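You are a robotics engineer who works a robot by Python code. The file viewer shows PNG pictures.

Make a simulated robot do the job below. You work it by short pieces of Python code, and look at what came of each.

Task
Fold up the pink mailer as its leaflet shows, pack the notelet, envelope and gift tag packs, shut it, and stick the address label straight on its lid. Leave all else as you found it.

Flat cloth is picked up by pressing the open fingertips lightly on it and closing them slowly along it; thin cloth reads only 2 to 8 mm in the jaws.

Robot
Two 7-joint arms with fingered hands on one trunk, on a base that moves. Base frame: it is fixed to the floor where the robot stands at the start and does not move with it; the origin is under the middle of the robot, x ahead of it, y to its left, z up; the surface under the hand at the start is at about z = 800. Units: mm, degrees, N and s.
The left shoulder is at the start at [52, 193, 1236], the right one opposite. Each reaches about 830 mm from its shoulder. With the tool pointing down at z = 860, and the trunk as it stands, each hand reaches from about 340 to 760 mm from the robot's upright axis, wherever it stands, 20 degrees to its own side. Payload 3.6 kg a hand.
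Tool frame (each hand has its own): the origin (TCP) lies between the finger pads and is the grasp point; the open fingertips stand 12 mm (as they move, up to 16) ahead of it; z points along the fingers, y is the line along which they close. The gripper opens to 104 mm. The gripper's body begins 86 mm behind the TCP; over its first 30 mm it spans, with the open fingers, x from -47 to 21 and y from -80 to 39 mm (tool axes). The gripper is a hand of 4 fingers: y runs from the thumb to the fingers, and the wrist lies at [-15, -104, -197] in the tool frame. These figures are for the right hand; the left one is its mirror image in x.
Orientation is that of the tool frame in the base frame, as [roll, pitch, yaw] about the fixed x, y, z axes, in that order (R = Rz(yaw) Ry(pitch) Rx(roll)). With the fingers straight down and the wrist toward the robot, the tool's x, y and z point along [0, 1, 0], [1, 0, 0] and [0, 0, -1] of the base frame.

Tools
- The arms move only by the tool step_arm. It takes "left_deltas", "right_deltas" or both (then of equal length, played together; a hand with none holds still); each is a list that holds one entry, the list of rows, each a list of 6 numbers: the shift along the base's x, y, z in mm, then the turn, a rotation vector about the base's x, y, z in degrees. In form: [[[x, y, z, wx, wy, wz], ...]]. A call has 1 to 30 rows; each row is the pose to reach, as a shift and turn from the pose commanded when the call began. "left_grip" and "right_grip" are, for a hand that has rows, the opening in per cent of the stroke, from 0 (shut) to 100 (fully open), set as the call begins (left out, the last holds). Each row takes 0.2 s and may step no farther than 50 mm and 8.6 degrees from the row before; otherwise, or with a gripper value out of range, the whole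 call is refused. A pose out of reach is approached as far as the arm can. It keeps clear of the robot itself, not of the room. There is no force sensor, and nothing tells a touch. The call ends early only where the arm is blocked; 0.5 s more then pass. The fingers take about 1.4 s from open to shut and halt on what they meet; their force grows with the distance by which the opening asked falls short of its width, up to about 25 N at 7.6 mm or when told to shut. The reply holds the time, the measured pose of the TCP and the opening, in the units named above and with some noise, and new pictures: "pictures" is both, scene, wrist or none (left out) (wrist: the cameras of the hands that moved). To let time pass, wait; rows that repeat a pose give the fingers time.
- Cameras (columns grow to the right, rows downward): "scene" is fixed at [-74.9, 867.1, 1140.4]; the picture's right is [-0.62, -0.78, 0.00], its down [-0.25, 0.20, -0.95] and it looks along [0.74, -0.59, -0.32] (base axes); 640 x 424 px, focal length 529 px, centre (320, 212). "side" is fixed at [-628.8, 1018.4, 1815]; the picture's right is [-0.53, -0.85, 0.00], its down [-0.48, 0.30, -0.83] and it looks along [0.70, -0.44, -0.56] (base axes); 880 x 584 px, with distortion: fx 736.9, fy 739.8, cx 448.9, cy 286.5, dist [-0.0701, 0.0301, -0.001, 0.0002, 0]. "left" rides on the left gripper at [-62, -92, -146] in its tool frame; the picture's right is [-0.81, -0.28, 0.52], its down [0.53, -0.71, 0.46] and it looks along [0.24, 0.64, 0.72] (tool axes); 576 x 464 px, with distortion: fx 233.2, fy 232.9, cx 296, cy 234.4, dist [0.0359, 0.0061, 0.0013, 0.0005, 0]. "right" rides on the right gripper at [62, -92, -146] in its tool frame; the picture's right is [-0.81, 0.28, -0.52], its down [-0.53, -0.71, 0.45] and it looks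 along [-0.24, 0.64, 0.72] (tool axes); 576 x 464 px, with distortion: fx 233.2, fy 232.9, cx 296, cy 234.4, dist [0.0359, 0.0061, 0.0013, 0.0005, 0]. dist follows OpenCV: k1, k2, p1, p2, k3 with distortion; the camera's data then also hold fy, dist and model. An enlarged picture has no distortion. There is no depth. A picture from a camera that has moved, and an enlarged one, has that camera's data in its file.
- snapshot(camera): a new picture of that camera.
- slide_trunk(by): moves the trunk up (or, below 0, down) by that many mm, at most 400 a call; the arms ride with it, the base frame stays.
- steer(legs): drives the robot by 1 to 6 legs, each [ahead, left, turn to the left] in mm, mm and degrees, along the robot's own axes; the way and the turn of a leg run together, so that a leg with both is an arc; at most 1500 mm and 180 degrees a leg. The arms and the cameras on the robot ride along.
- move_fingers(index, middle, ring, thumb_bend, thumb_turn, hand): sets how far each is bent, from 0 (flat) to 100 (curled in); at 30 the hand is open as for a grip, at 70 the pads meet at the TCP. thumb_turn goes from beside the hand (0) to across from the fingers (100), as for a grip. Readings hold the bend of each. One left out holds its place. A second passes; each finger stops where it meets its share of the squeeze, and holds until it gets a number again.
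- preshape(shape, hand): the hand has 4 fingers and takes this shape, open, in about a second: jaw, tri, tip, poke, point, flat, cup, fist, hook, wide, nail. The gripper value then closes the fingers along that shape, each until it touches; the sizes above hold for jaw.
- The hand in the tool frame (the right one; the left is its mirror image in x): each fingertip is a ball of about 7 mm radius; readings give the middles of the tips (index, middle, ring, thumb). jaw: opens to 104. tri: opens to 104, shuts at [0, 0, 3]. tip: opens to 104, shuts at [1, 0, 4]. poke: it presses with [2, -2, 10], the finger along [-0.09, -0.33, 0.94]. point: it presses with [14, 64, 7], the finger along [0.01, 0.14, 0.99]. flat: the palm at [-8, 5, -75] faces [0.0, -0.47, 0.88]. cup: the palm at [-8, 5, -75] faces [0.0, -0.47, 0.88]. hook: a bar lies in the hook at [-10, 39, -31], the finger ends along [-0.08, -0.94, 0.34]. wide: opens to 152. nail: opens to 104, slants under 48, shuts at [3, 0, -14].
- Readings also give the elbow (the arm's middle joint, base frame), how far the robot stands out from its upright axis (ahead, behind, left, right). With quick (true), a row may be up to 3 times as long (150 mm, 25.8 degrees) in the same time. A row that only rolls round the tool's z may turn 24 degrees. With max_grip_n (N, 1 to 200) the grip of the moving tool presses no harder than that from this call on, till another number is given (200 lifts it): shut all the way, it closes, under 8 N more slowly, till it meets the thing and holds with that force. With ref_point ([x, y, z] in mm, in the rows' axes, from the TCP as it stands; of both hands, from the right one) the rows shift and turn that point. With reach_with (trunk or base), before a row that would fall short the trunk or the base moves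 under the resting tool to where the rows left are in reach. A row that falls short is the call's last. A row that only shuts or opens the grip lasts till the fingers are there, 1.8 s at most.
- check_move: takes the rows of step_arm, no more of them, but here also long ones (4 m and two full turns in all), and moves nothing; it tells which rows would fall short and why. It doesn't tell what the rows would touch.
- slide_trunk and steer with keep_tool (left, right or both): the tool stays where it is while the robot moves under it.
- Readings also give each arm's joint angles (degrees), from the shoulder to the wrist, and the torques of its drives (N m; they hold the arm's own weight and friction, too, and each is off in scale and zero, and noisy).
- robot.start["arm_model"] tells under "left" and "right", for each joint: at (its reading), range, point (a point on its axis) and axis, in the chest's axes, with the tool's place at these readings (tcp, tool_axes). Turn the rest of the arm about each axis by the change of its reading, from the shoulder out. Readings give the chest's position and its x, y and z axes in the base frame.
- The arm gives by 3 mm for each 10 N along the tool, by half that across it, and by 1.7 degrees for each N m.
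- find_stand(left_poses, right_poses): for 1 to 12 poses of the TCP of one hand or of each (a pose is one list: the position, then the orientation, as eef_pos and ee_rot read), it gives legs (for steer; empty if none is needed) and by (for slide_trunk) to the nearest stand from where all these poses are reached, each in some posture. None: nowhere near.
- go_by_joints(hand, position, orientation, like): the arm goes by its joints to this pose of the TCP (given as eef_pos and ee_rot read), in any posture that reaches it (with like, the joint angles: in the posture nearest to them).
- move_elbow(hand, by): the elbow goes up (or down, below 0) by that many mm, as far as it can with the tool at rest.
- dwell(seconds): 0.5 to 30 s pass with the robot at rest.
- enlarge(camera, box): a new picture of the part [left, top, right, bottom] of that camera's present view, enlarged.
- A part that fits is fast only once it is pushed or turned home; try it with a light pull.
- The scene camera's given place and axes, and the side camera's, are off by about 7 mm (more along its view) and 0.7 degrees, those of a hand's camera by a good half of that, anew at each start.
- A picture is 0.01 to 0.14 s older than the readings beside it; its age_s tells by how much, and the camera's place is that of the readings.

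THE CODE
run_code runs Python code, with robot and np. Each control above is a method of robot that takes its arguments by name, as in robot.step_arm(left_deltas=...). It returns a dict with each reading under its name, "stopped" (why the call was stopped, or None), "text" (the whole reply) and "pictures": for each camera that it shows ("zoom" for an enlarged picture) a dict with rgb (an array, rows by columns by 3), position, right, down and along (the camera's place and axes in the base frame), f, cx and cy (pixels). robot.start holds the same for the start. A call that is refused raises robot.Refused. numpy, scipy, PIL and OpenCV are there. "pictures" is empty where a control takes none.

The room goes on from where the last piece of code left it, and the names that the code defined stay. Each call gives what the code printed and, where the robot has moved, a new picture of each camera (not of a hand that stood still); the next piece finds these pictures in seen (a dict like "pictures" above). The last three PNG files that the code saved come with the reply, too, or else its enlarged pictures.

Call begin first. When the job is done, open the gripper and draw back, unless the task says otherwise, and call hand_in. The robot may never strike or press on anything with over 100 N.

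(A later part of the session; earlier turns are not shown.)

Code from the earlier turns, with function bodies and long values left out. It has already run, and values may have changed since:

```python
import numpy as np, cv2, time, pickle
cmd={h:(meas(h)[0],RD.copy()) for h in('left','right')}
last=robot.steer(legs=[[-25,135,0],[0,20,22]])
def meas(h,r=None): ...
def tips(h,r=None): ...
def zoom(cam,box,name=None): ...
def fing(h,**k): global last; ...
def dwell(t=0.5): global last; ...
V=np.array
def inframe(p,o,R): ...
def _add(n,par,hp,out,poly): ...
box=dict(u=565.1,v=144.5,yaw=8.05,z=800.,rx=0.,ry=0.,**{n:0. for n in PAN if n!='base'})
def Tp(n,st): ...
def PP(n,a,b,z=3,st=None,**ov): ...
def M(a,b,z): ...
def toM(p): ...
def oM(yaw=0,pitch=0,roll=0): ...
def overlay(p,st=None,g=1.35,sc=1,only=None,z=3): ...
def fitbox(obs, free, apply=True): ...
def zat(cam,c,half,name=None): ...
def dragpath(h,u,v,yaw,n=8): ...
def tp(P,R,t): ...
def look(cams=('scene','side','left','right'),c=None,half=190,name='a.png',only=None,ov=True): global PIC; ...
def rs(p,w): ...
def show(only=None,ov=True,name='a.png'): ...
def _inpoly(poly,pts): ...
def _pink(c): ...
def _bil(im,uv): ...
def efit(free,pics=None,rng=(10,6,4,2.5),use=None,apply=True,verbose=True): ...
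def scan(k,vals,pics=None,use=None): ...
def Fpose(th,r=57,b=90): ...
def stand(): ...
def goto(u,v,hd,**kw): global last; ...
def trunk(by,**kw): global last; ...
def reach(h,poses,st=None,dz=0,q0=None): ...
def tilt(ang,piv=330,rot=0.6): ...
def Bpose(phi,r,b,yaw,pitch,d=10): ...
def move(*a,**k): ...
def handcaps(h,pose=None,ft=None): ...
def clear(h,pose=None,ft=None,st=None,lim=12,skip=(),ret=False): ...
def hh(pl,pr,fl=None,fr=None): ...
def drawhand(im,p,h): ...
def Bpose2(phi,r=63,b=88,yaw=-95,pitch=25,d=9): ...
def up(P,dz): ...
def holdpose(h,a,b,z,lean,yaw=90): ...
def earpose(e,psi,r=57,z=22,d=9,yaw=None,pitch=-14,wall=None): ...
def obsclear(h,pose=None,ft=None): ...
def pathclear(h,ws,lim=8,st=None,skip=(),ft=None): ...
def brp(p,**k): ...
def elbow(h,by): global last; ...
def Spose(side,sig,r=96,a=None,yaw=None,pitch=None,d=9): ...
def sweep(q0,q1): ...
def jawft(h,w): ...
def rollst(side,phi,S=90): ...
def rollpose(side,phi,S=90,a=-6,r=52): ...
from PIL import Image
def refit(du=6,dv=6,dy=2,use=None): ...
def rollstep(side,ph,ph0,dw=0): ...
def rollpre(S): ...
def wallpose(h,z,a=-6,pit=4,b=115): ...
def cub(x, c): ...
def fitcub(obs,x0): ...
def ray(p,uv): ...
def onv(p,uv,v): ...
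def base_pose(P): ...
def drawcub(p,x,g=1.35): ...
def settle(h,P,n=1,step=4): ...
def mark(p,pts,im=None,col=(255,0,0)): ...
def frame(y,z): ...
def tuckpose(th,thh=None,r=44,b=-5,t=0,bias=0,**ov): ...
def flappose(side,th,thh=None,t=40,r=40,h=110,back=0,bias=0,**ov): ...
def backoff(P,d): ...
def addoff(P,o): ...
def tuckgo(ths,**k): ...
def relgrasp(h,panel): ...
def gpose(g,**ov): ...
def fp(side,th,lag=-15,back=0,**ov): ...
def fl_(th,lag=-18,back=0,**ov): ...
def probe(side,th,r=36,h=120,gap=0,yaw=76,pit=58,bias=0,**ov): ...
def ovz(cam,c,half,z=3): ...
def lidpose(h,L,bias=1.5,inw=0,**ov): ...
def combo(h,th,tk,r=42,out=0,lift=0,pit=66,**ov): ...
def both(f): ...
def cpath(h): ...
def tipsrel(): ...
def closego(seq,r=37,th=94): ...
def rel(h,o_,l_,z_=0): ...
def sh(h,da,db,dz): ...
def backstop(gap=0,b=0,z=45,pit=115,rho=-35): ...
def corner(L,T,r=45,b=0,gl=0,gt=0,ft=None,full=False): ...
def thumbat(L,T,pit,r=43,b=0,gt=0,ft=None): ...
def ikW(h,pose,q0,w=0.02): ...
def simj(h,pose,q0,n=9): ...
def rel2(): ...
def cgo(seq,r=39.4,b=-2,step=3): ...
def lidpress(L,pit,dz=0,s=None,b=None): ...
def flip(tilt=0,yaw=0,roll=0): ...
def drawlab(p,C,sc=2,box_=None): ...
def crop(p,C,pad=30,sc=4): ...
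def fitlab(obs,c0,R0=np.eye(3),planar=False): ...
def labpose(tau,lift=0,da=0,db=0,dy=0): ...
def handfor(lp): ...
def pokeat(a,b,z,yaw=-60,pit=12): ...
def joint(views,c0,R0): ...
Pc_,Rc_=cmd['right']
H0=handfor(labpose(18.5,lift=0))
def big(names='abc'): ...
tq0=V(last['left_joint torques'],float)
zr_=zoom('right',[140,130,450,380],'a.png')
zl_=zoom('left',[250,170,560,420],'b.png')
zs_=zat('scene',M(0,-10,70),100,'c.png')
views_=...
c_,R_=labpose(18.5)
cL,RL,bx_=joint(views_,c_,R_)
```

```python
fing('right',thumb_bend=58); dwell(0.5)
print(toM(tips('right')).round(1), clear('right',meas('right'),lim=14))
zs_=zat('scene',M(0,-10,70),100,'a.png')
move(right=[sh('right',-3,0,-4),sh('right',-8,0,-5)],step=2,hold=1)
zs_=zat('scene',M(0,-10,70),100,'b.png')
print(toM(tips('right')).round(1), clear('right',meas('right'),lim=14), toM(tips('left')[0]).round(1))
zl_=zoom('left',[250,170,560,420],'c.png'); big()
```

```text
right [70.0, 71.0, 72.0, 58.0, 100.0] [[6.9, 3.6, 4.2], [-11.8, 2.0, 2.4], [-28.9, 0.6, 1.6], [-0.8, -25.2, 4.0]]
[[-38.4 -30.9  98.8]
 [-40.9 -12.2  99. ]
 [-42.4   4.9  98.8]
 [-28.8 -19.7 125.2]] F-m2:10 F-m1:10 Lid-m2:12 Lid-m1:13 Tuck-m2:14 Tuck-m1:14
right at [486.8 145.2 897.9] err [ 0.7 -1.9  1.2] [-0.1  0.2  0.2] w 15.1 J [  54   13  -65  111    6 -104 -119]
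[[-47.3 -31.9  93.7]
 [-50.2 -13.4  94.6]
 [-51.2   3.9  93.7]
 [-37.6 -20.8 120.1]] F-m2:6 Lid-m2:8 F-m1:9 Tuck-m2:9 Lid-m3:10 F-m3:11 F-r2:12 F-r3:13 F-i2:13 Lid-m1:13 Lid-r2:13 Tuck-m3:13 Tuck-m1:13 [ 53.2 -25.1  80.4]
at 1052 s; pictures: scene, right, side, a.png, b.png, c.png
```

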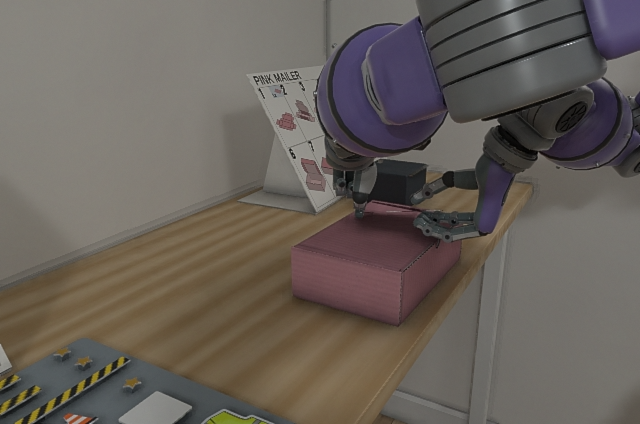

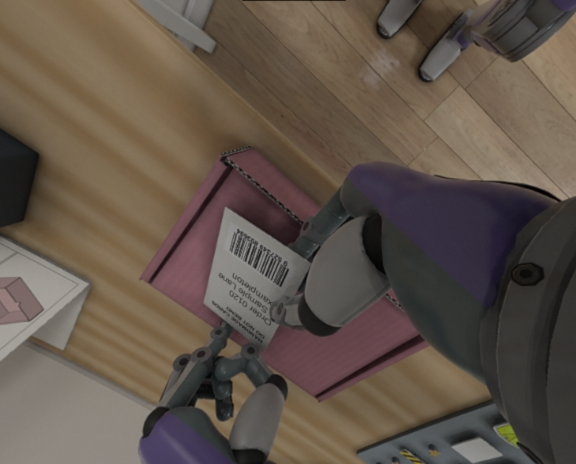

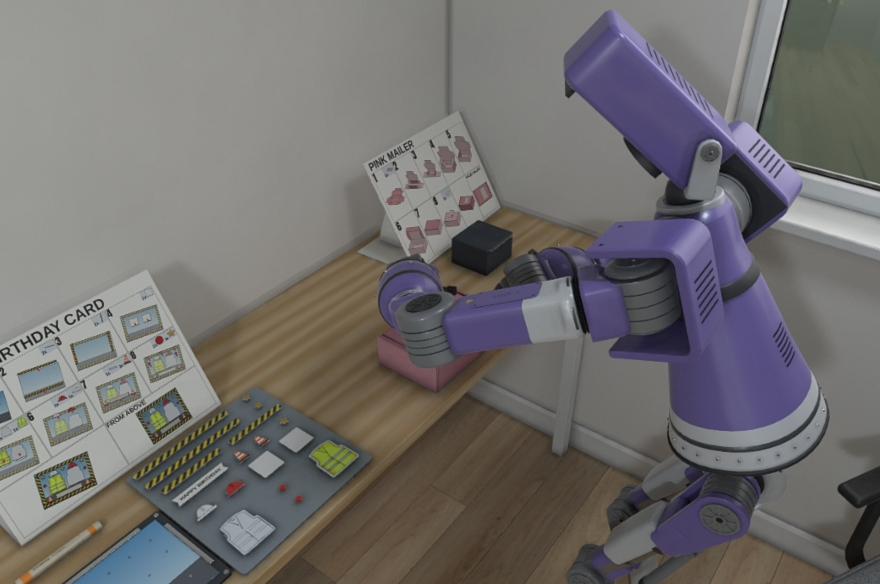

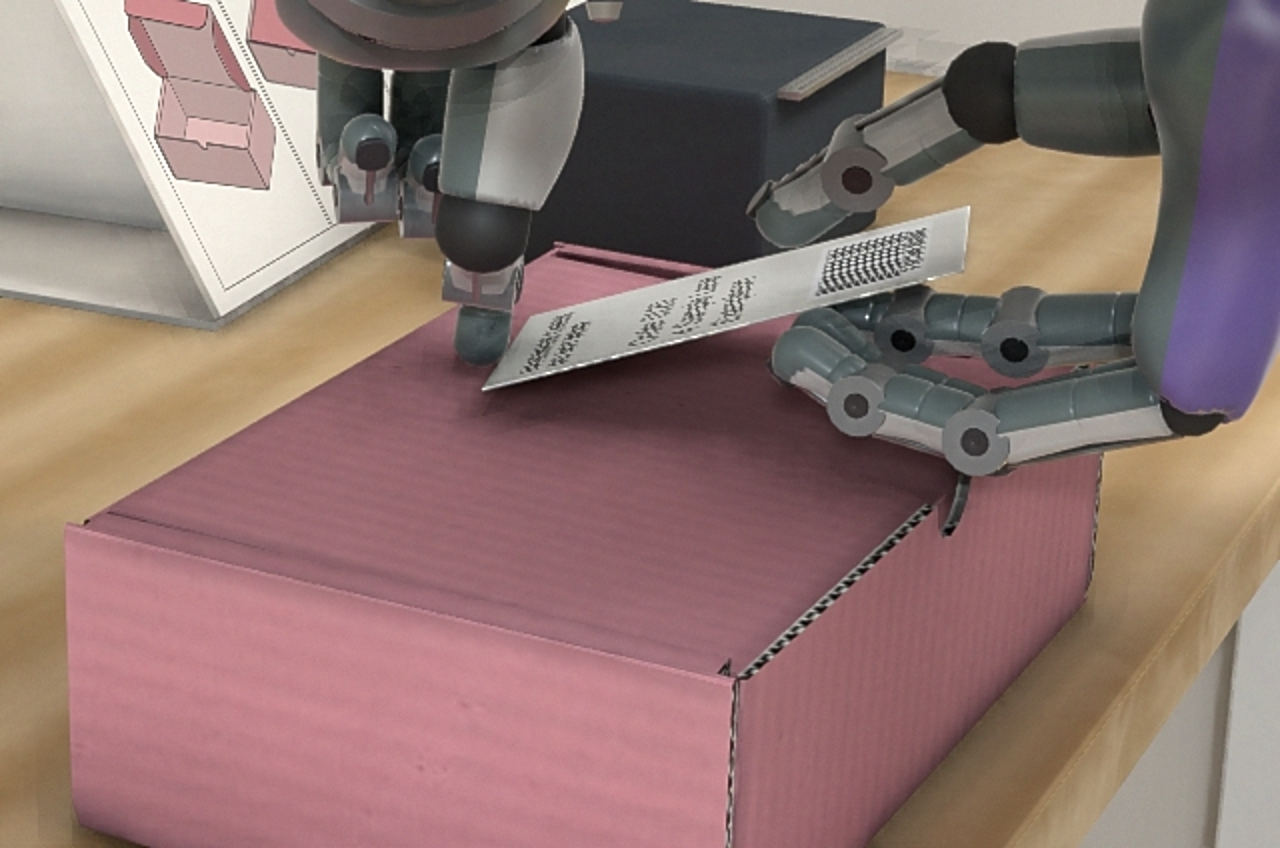

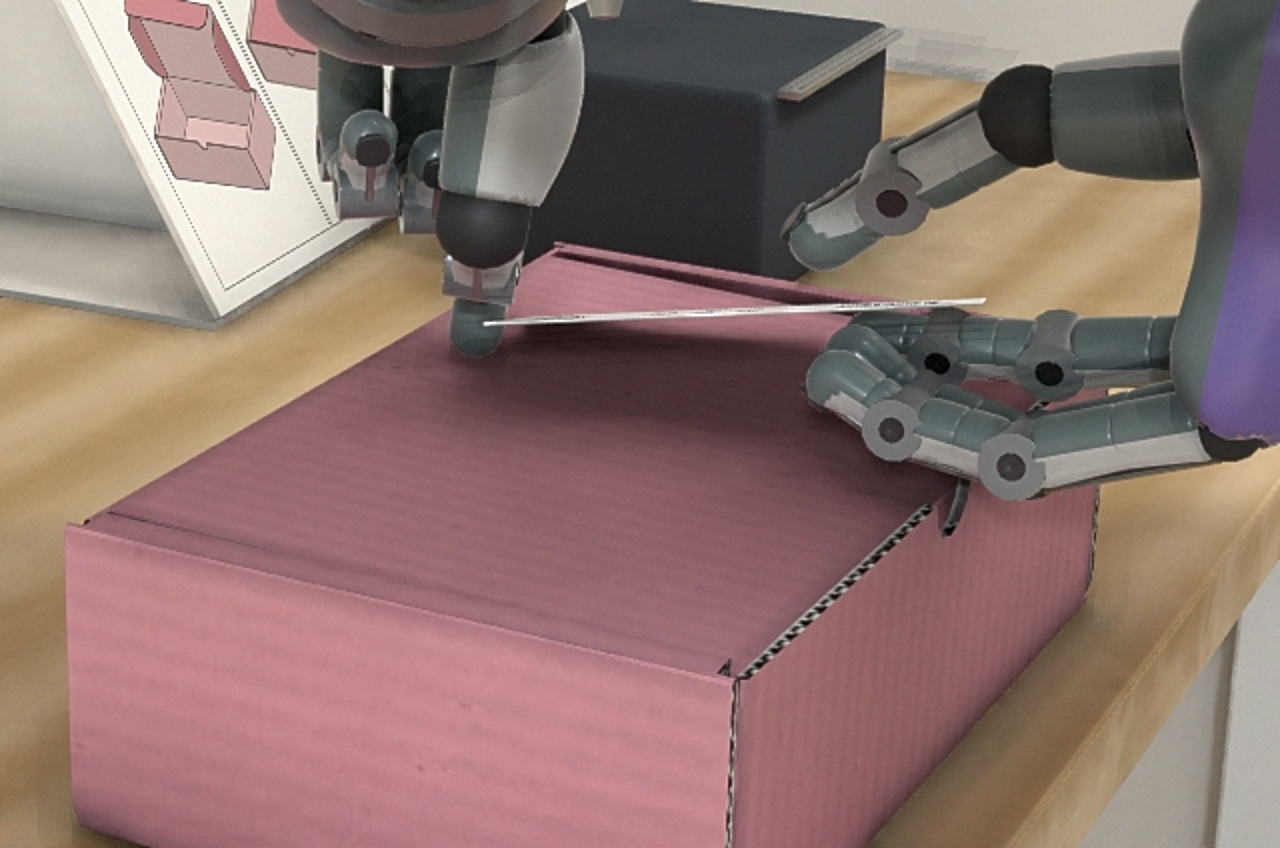

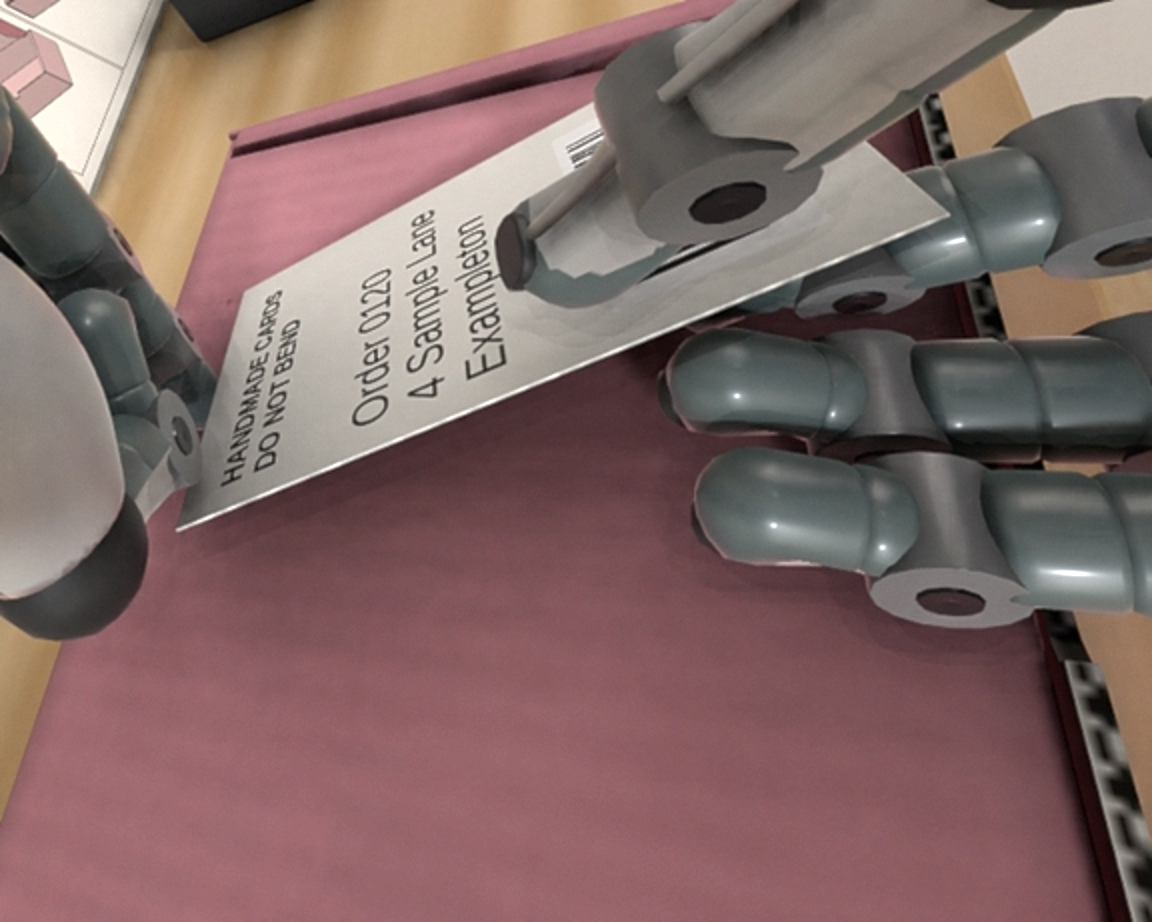

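```python
zr_=zoom('right',[130,135,440,385],'a.png'); zl_=zoom('left',[250,150,560,400],'b.png'); zs_=zat('scene',M(0,-10,70),100,'c.png'); big()
print(toM(tips('right')).round(1), toM(tips('left')[0]).round(1))
```

```text
[[-47.3 -31.9  93.7]
 [-50.2 -13.4  94.6]
 [-51.2   3.9  93.7]
 [-37.6 -20.8 120.1]] [ 53.2 -25.1  80.4]
at 1052 s; pictures: a.png, b.png, c.png
```

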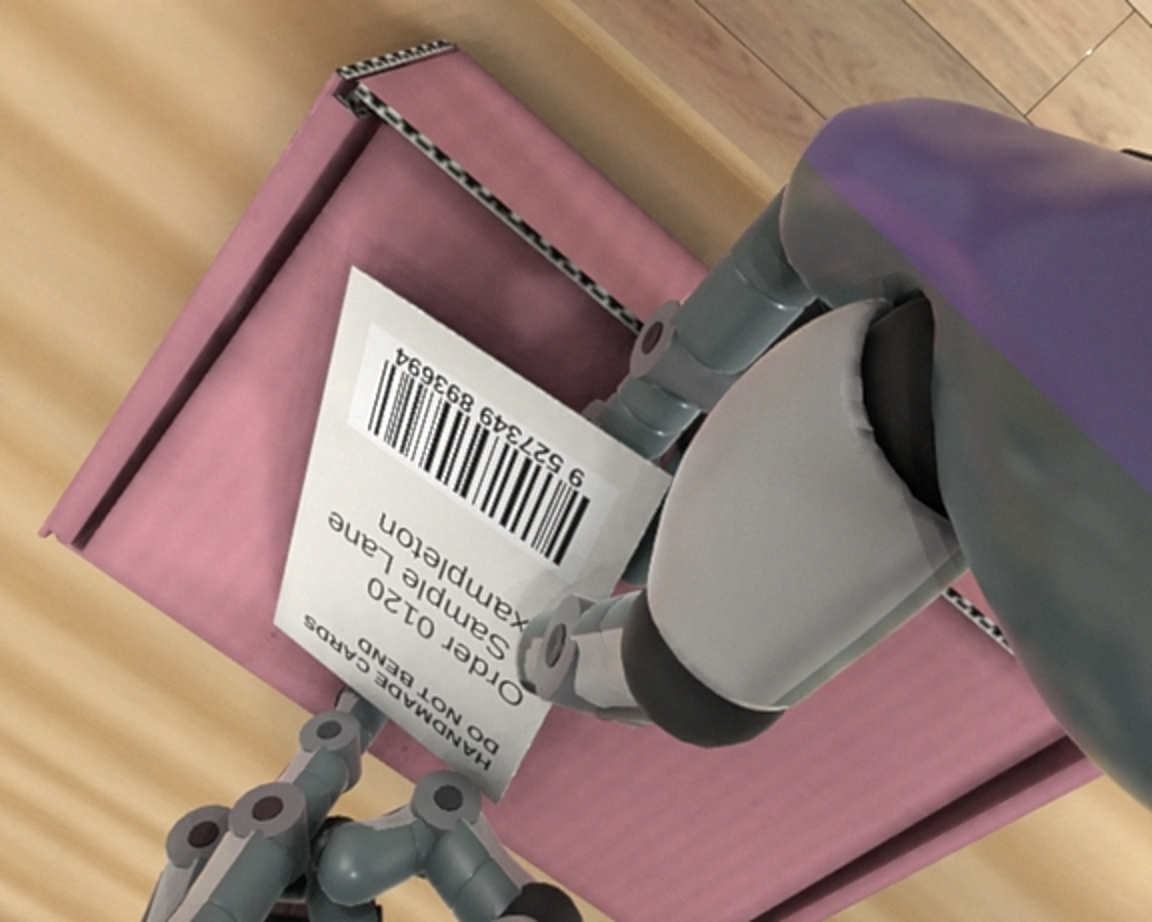

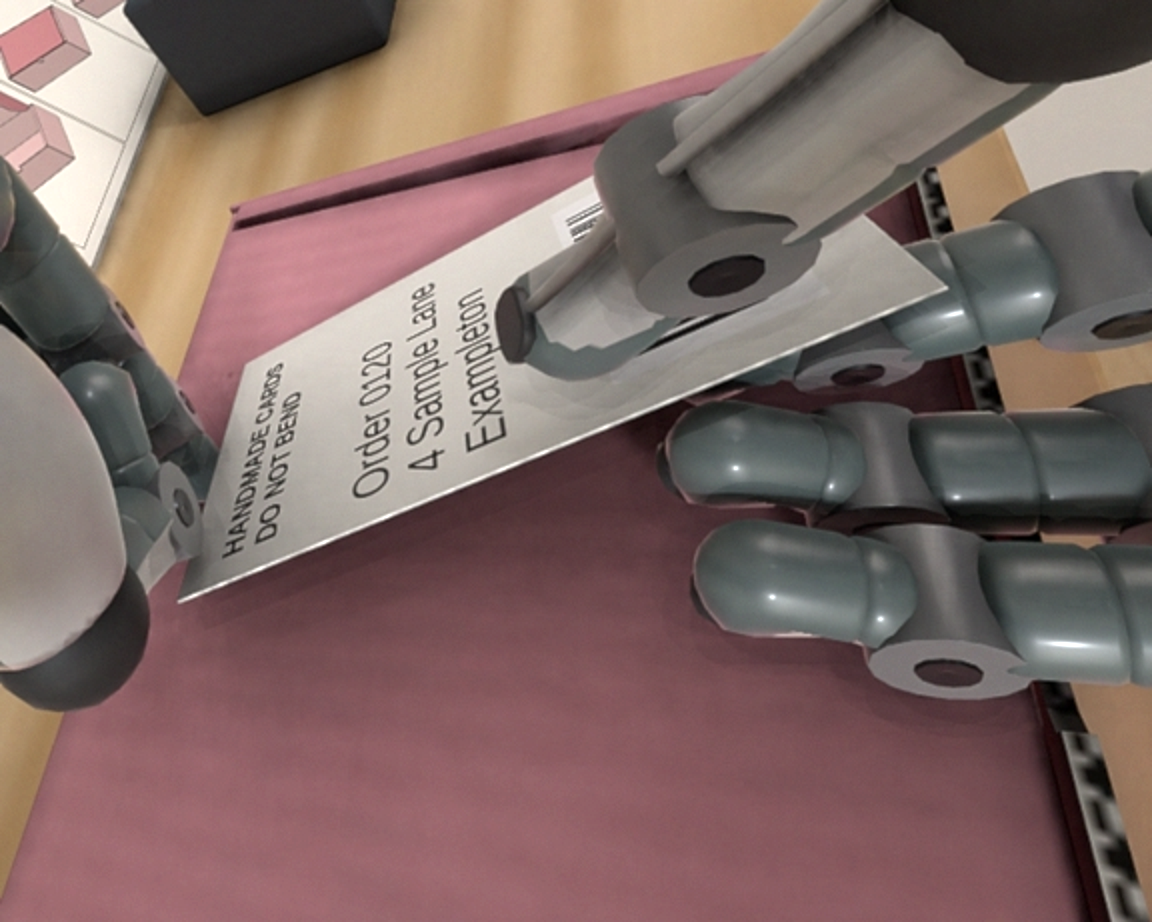

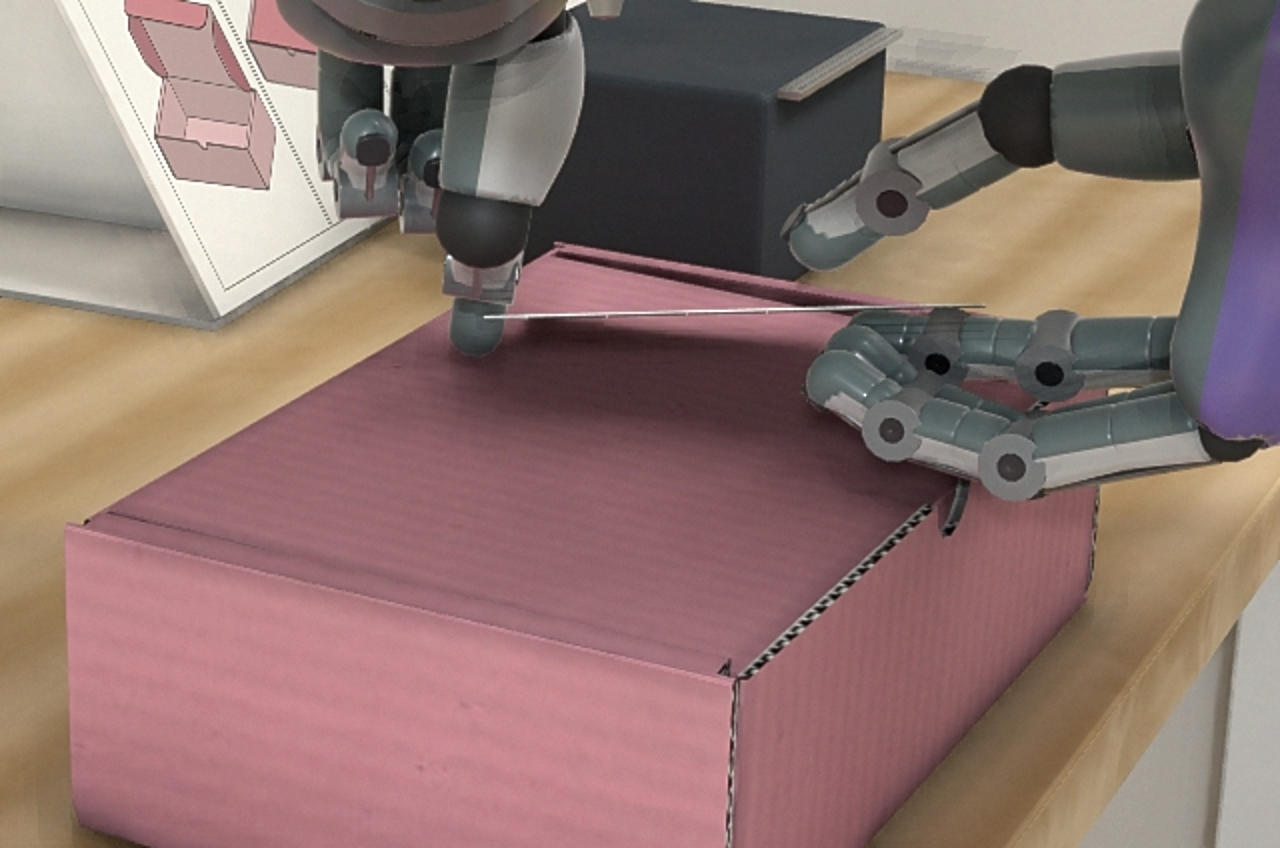

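```python
views_=[(zr_,2,dict(BR=(39,534),FRb=(337,70),NR=(352,266),FR=(274,622),FL=(498,802))),
        (zl_,2,dict(BR=(230,208),FL=(178,601),FR=(246,363),NL=(948,288))),
        (zs_,2,dict(BL=(65,525),FLb=(736,681),BR=(555,243),FL=(484,317),NL=(985,305)))]
c_,R_=labpose(16,dy=18); cL,RL,bx_=joint(views_,M(-5,-45,88),R_); print(bx_)
print('tips in label frame',((tips('right')-cL)@RL).round(1), ((tips('left')[0]-cL)@RL).round(1))
print(last['right_bend'],last['right_fingertips'])
```

```text
res mm [ 0.1  0.  -0.1  0.   0.  -0.2 -0.2 -0.   0.1  0.1 -0.1 -0.2  0.2  0.1 -0.   0.1 -0.1  0.1  0.  -0.1 -0.   0.3  0.   0.   0.2 -0.  -0.2 -0.1]
box d [ 1.8 -0.4  0.   0.4 -1.4 -0.1] cams [-0.   0.  -0.   0.5  0.3 -0.6  0.2  0.1 -0.  -0.2 -0.3  0.2 -0.1  0.1 -0.1 -0.3 -0.1  0.3]
{'FL': [32.4, 12.0, 97.3], 'FR': [53.7, -57.1, 74.0], 'NR': [-53.7, -93.8, 84.6], 'NL': [-75.1, -24.7, 107.9]} rpy [17.9  5.3 18.9]
{'u': 539.8047302021356, 'v': 167.59649893779513, 'yaw': -2.1301280537623604}
tips in label frame [[-33.4  20.2  -6.9]
 [-30.3  38.  -11.4]
 [-25.6  53.8 -17. ]
 [-23.2  35.6  17. ]] [64.6 -6.  -2.8]
[70.0, 72.0, 72.0, 58.0, 100.0] [[6.9, 3.6, 4.2], [-11.5, 1.6, 1.7], [-28.9, 0.6, 1.6], [-0.6, -25.6, 3.4]]
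at 1052 s; pictures: none, as the robot has not moved
```

```python
move(left=[sh('left',2,0,6),sh('left',14,0,25)],right=[cmd['right'],cmd['right']],step=8,max_grip_n=4)
fing('right',thumb_turn=95,thumb_bend=61)
print(toM(tips('right')).round(1))
zr_=zoom('right',[130,135,440,385],'a.png'); zl_=zoom('left',[250,150,560,400],'b.png'); zs_=zat('scene',M(0,-10,70),100,'c.png'); big()
```

```text
left at [605.  146.4 905.3] err [ 1.5  0.5 -2.2] [0.2 0.1 0. ] w 0.0 J [ 93  29 -91  76  98 -31 -28]
right at [486.8 145.1 897.8] err [ 0.6 -2.   1.1] [-0.2  0.3  0.1] w 15.1 J [  54   13  -64  111    6 -104 -119]
right [70.0, 72.0, 72.0, 60.0, 98.0] [[6.9, 3.6, 4.2], [-11.0, 0.2, 1.4], [-28.9, 0.6, 1.6], [5.7, -21.2, 2.9]]
[[-47.3 -32.   93.6]
 [-50.  -13.9  95.9]
 [-51.2   3.8  93.6]
 [-39.3 -27.7 116.8]]
at 1054 s; pictures: scene, right, left, side, a.png, b.png, c.png
```

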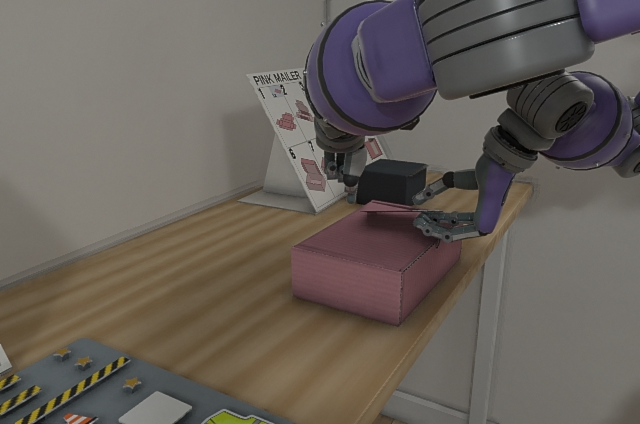

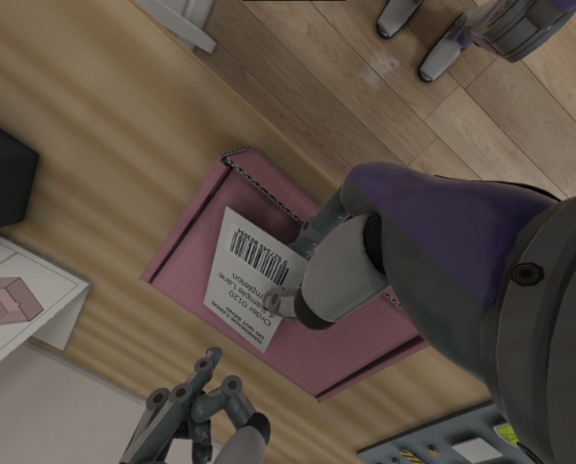

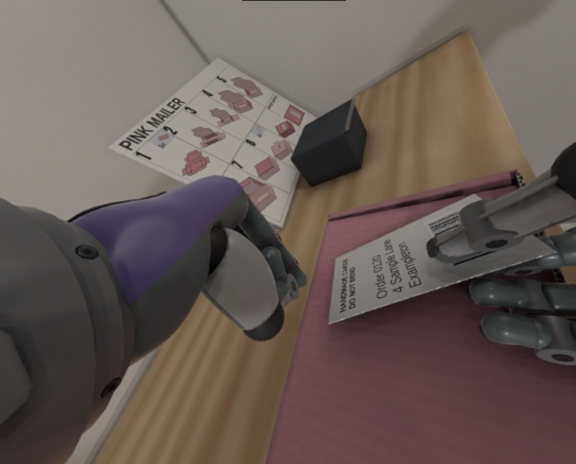

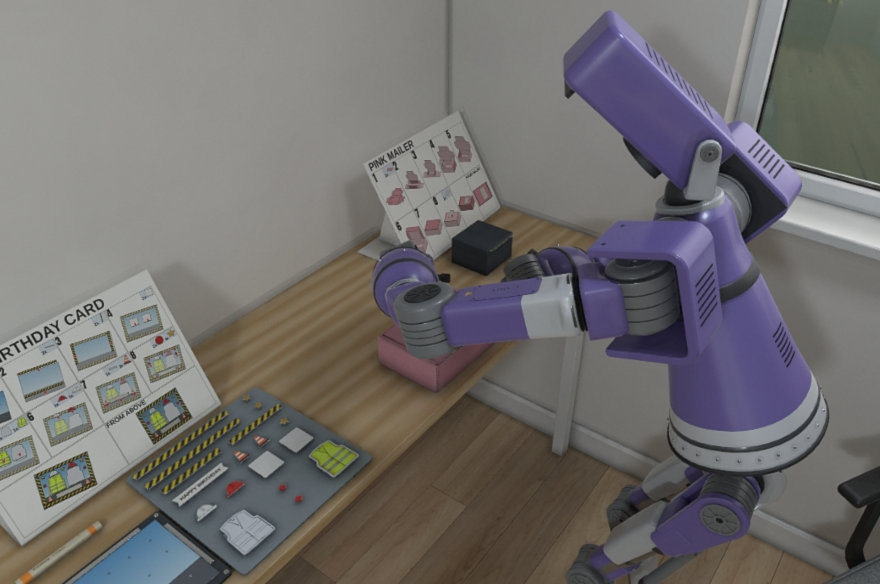

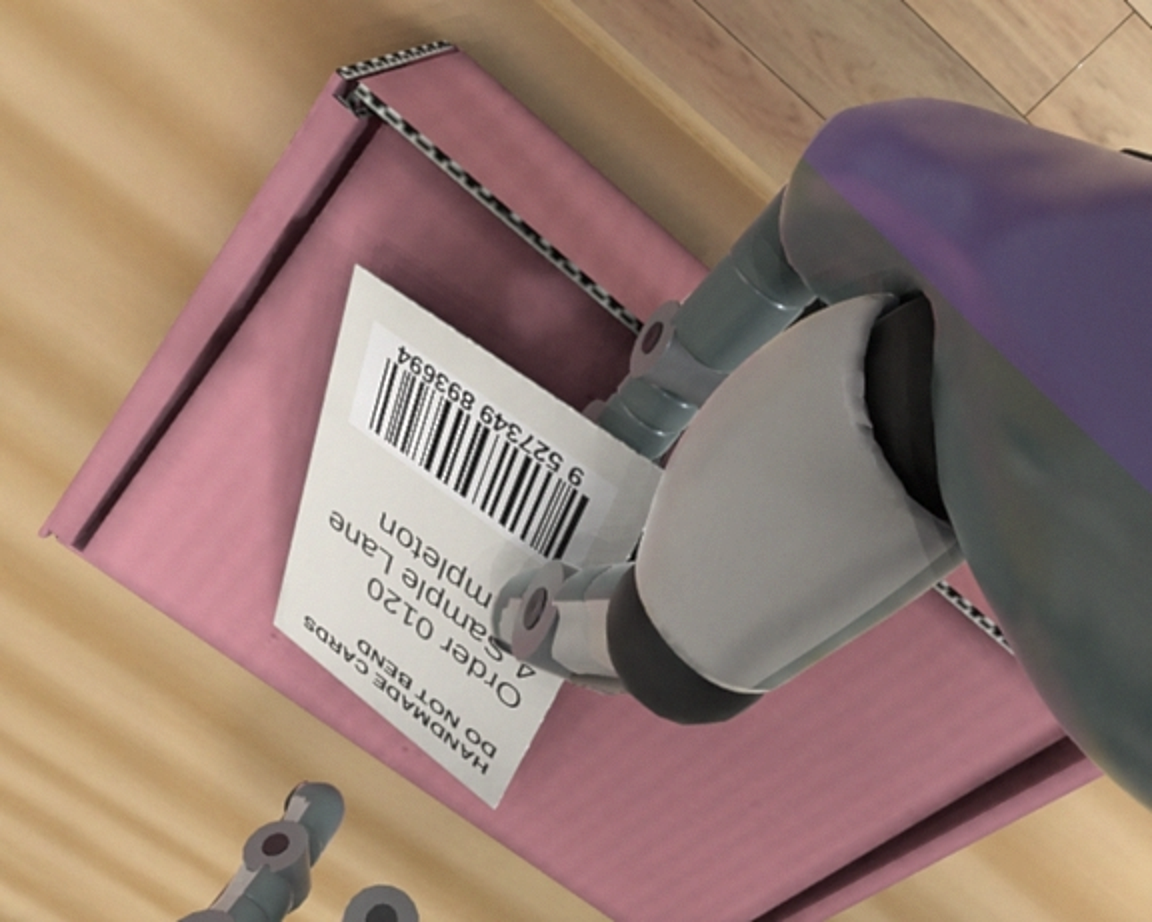

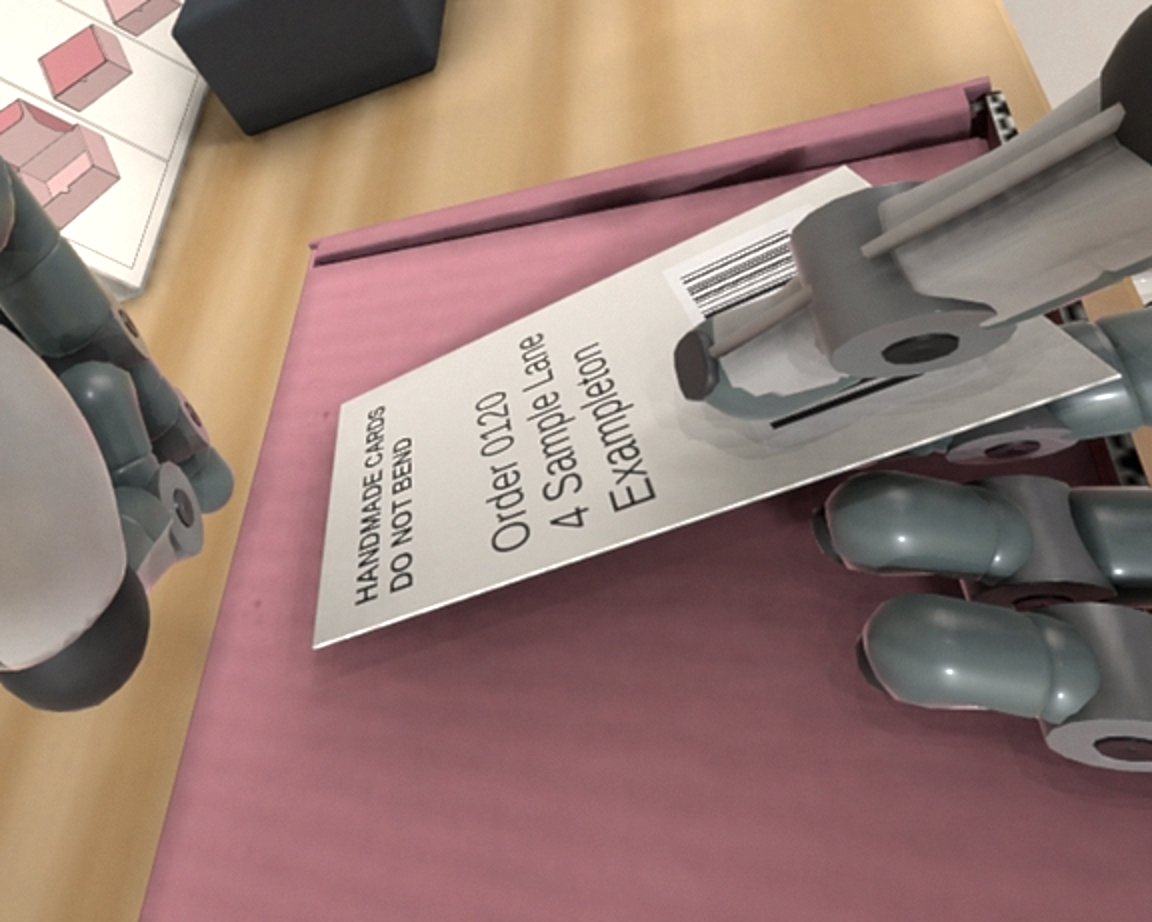

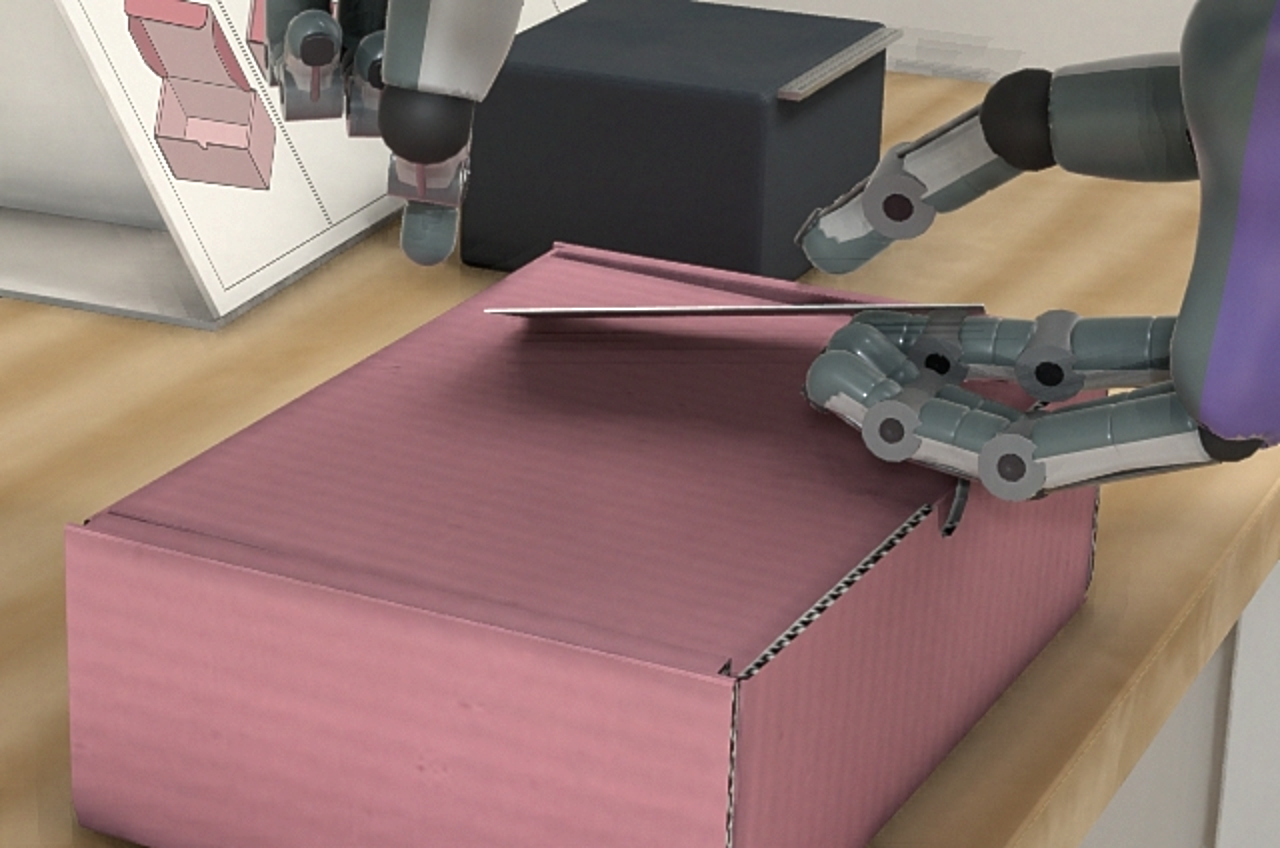

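```python
fing('right',thumb_bend=67); 
fing('right',thumb_bend=72); dwell(0.5)
print(last['right_fingertips'],toM(tips('right')).round(1))
zr_=zoom('right',[130,135,440,385],'a.png'); zl_=zoom('left',[266,170,576,420],'b.png'); zs_=zat('scene',M(0,-10,70),100,'c.png'); big()
```

```text
right [70.0, 72.0, 72.0, 65.0, 98.0] [[6.9, 3.6, 4.2], [-11.0, 0.2, 1.4], [-28.9, 0.6, 1.6], [5.9, -15.4, 3.5]]
right [67.0, 72.0, 72.0, 70.0, 98.0] [[7.2, 4.8, 5.3], [-11.2, 1.7, 1.3], [-28.9, 0.6, 1.6], [8.5, -8.4, 3.0]]
[[7.0, 5.8, 5.2], [-10.7, 2.1, 2.8], [-28.9, 0.6, 1.6], [9.2, -6.2, 1.7]] [[-47.1 -32.2  91.4]
 [-49.2 -14.3  93.9]
 [-51.1   3.9  93.8]
 [-45.7 -33.  104. ]]
at 1057 s; pictures: scene, right, side, a.png, b.png, c.png
```

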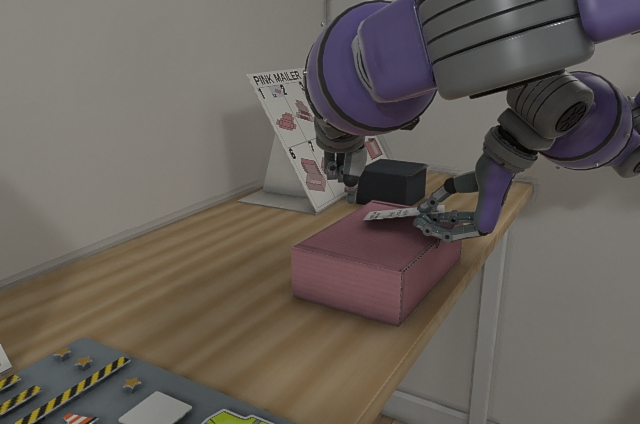

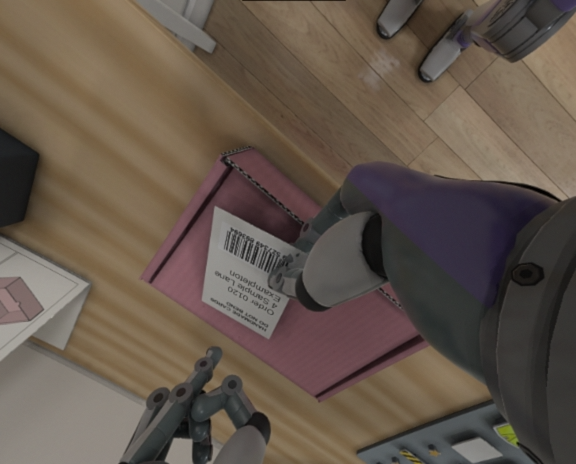

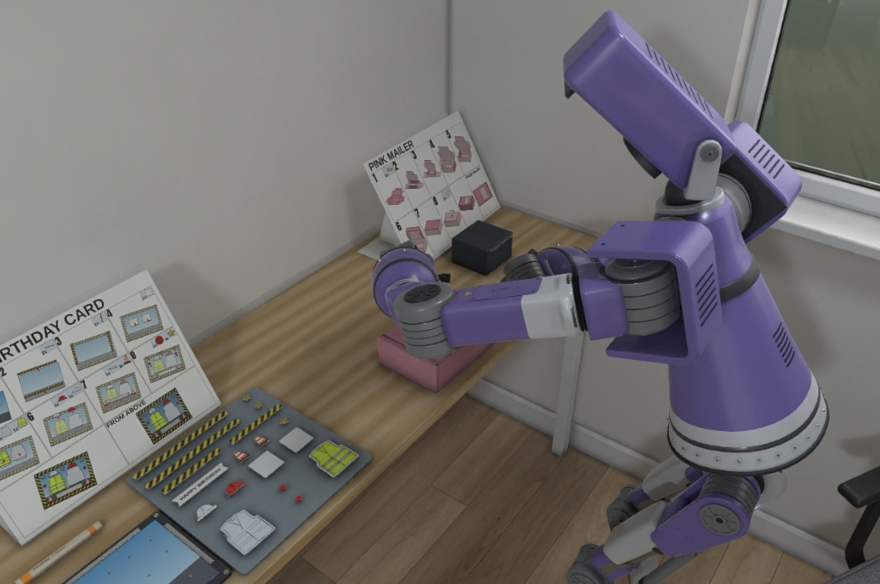

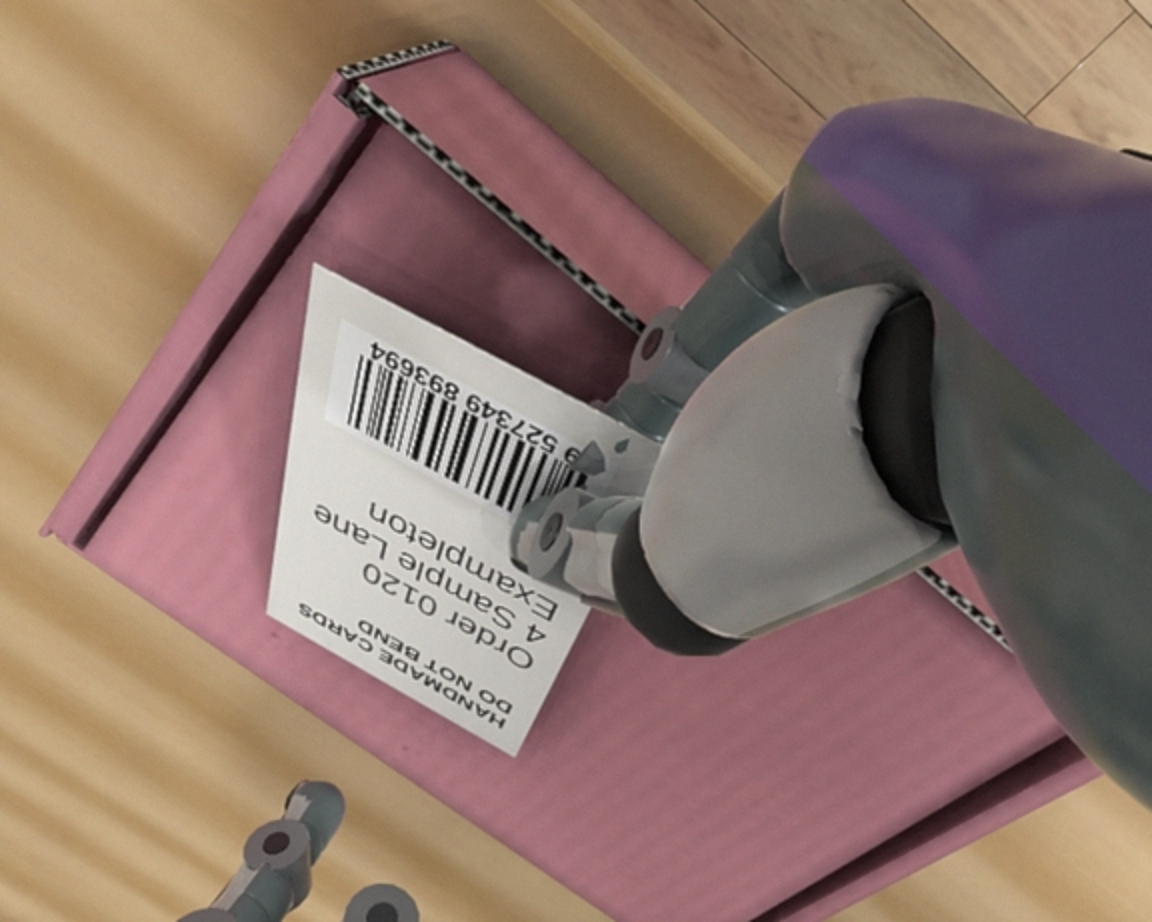

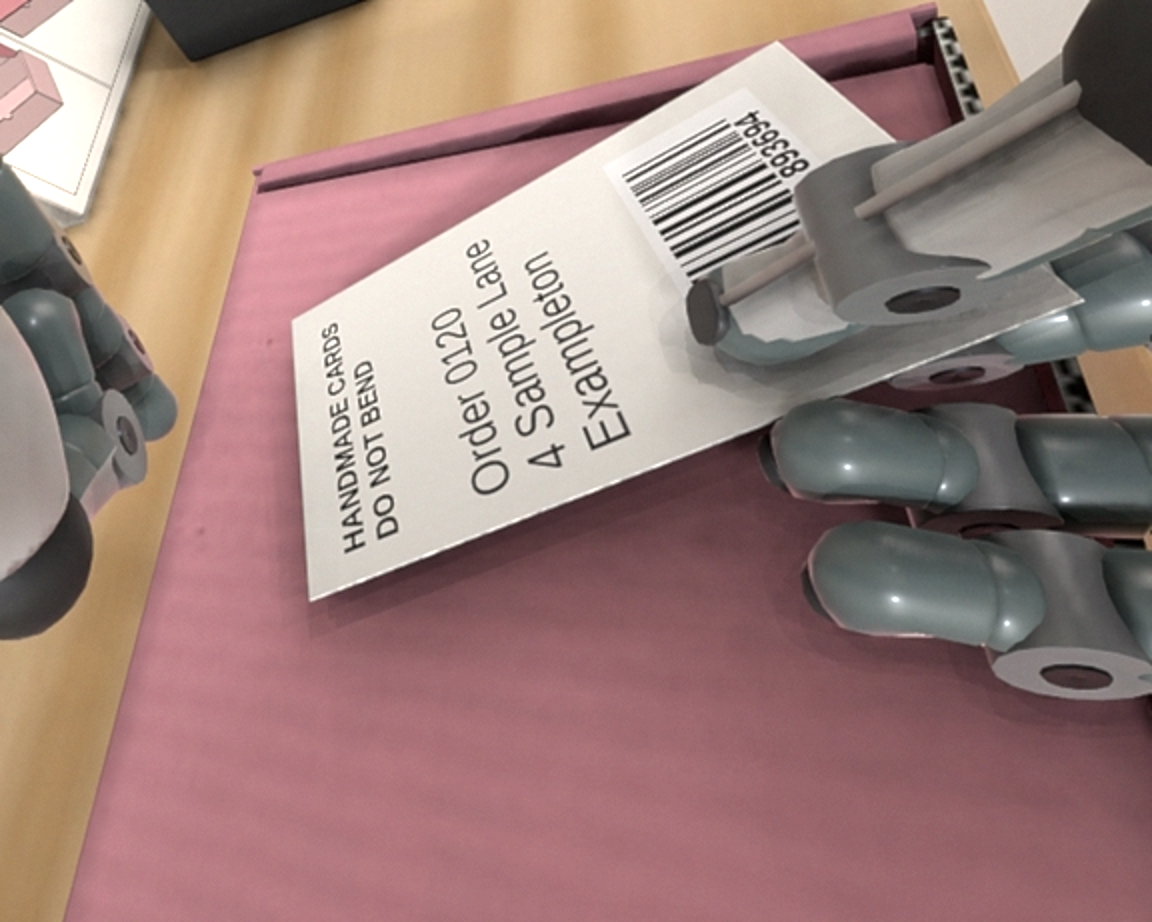

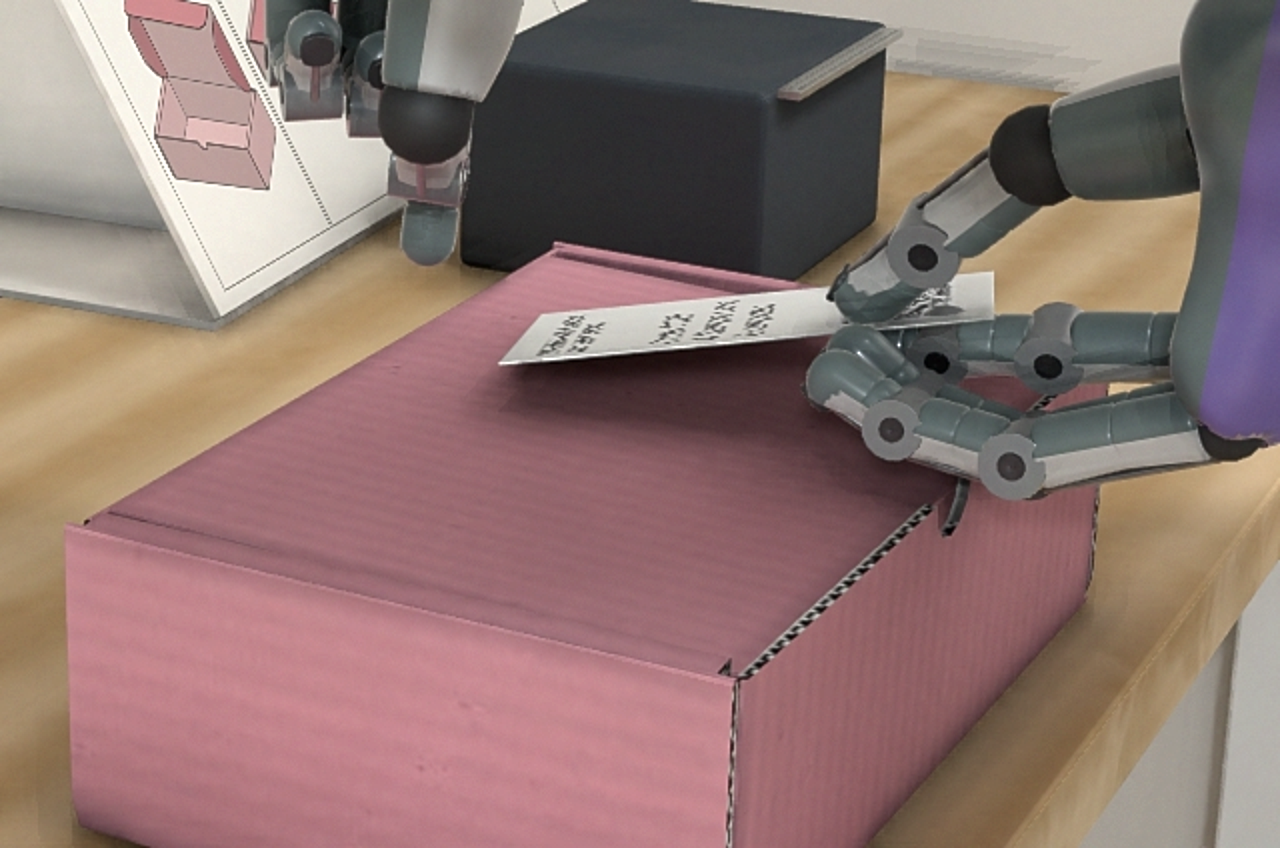

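```python
views_=[(zr_,2,dict(BR=(39,534),FRb=(337,70),NR=(314,262),FR=(267,613),FL=(516,757))),
        (zl_,2,dict(BR=(254,170),FRb=(936,5),FL=(309,601),FR=(292,321),NR=(779,41),NL=(1084,301))),
        (zs_,2,dict(BL=(65,525),FLb=(736,681),BR=(555,243),FL=(498,364),FR=(541,314),NR=(993,272),NL=(995,320)))]
cL,RL,bx_=joint(views_,cL,RL); print(bx_)
print('tips in label frame',((tips('right')-cL)@RL).round(1))
Pc_,Rc_=cmd['right']; labT=(Rc_.T@(cL-Pc_),Rc_.T@RL); print(labT)
```

```text
res mm [ 0.2  0.   0.  -0.1 -0.  -0.1 -0.2  0.1  0.  -0.  -0.1 -0.3 -0.  -0.1  0.1 -0.1  0.1  0.1 -0.1  0.2  0.1  0.1  0.1 -0.1 -0.1  0.3 -0.1  0.   0.
 -0.   0.   0.   0.1 -0.  -0.1 -0.1]
box d [ 0.9  0.3  0.1  0.1 -1.4  0.3] cams [-0.1  0.  -0.1  0.4  0.  -0.2  0.2  0.2 -0.1 -0.1  0.1  0.2 -0.   0.1 -0.1 -0.3 -0.2  0.4]
{'FL': [29.1, 10.8, 86.1], 'FR': [53.0, -60.3, 73.9], 'NR': [-52.8, -98.9, 91.9], 'NL': [-76.6, -27.8, 104.2]} rpy [ 9.4  9.1 20.1]
{'u': 538.9142404873644, 'v': 168.32899940825143, 'yaw': -2.036350981025414}
tips in label frame [[-30.   22.6  -6.2]
 [-26.3  40.4  -6. ]
 [-21.8  58.   -8.3]
 [-31.   23.4   6.5]]
(array([22.8, -5.3, 39.6]), array([[-0.3, -0.9,  0.2],
       [-0.2, -0.1, -1. ],
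       [ 0.9, -0.3, -0.2]]))
at 1057 s; pictures: none, as the robot has not moved
```

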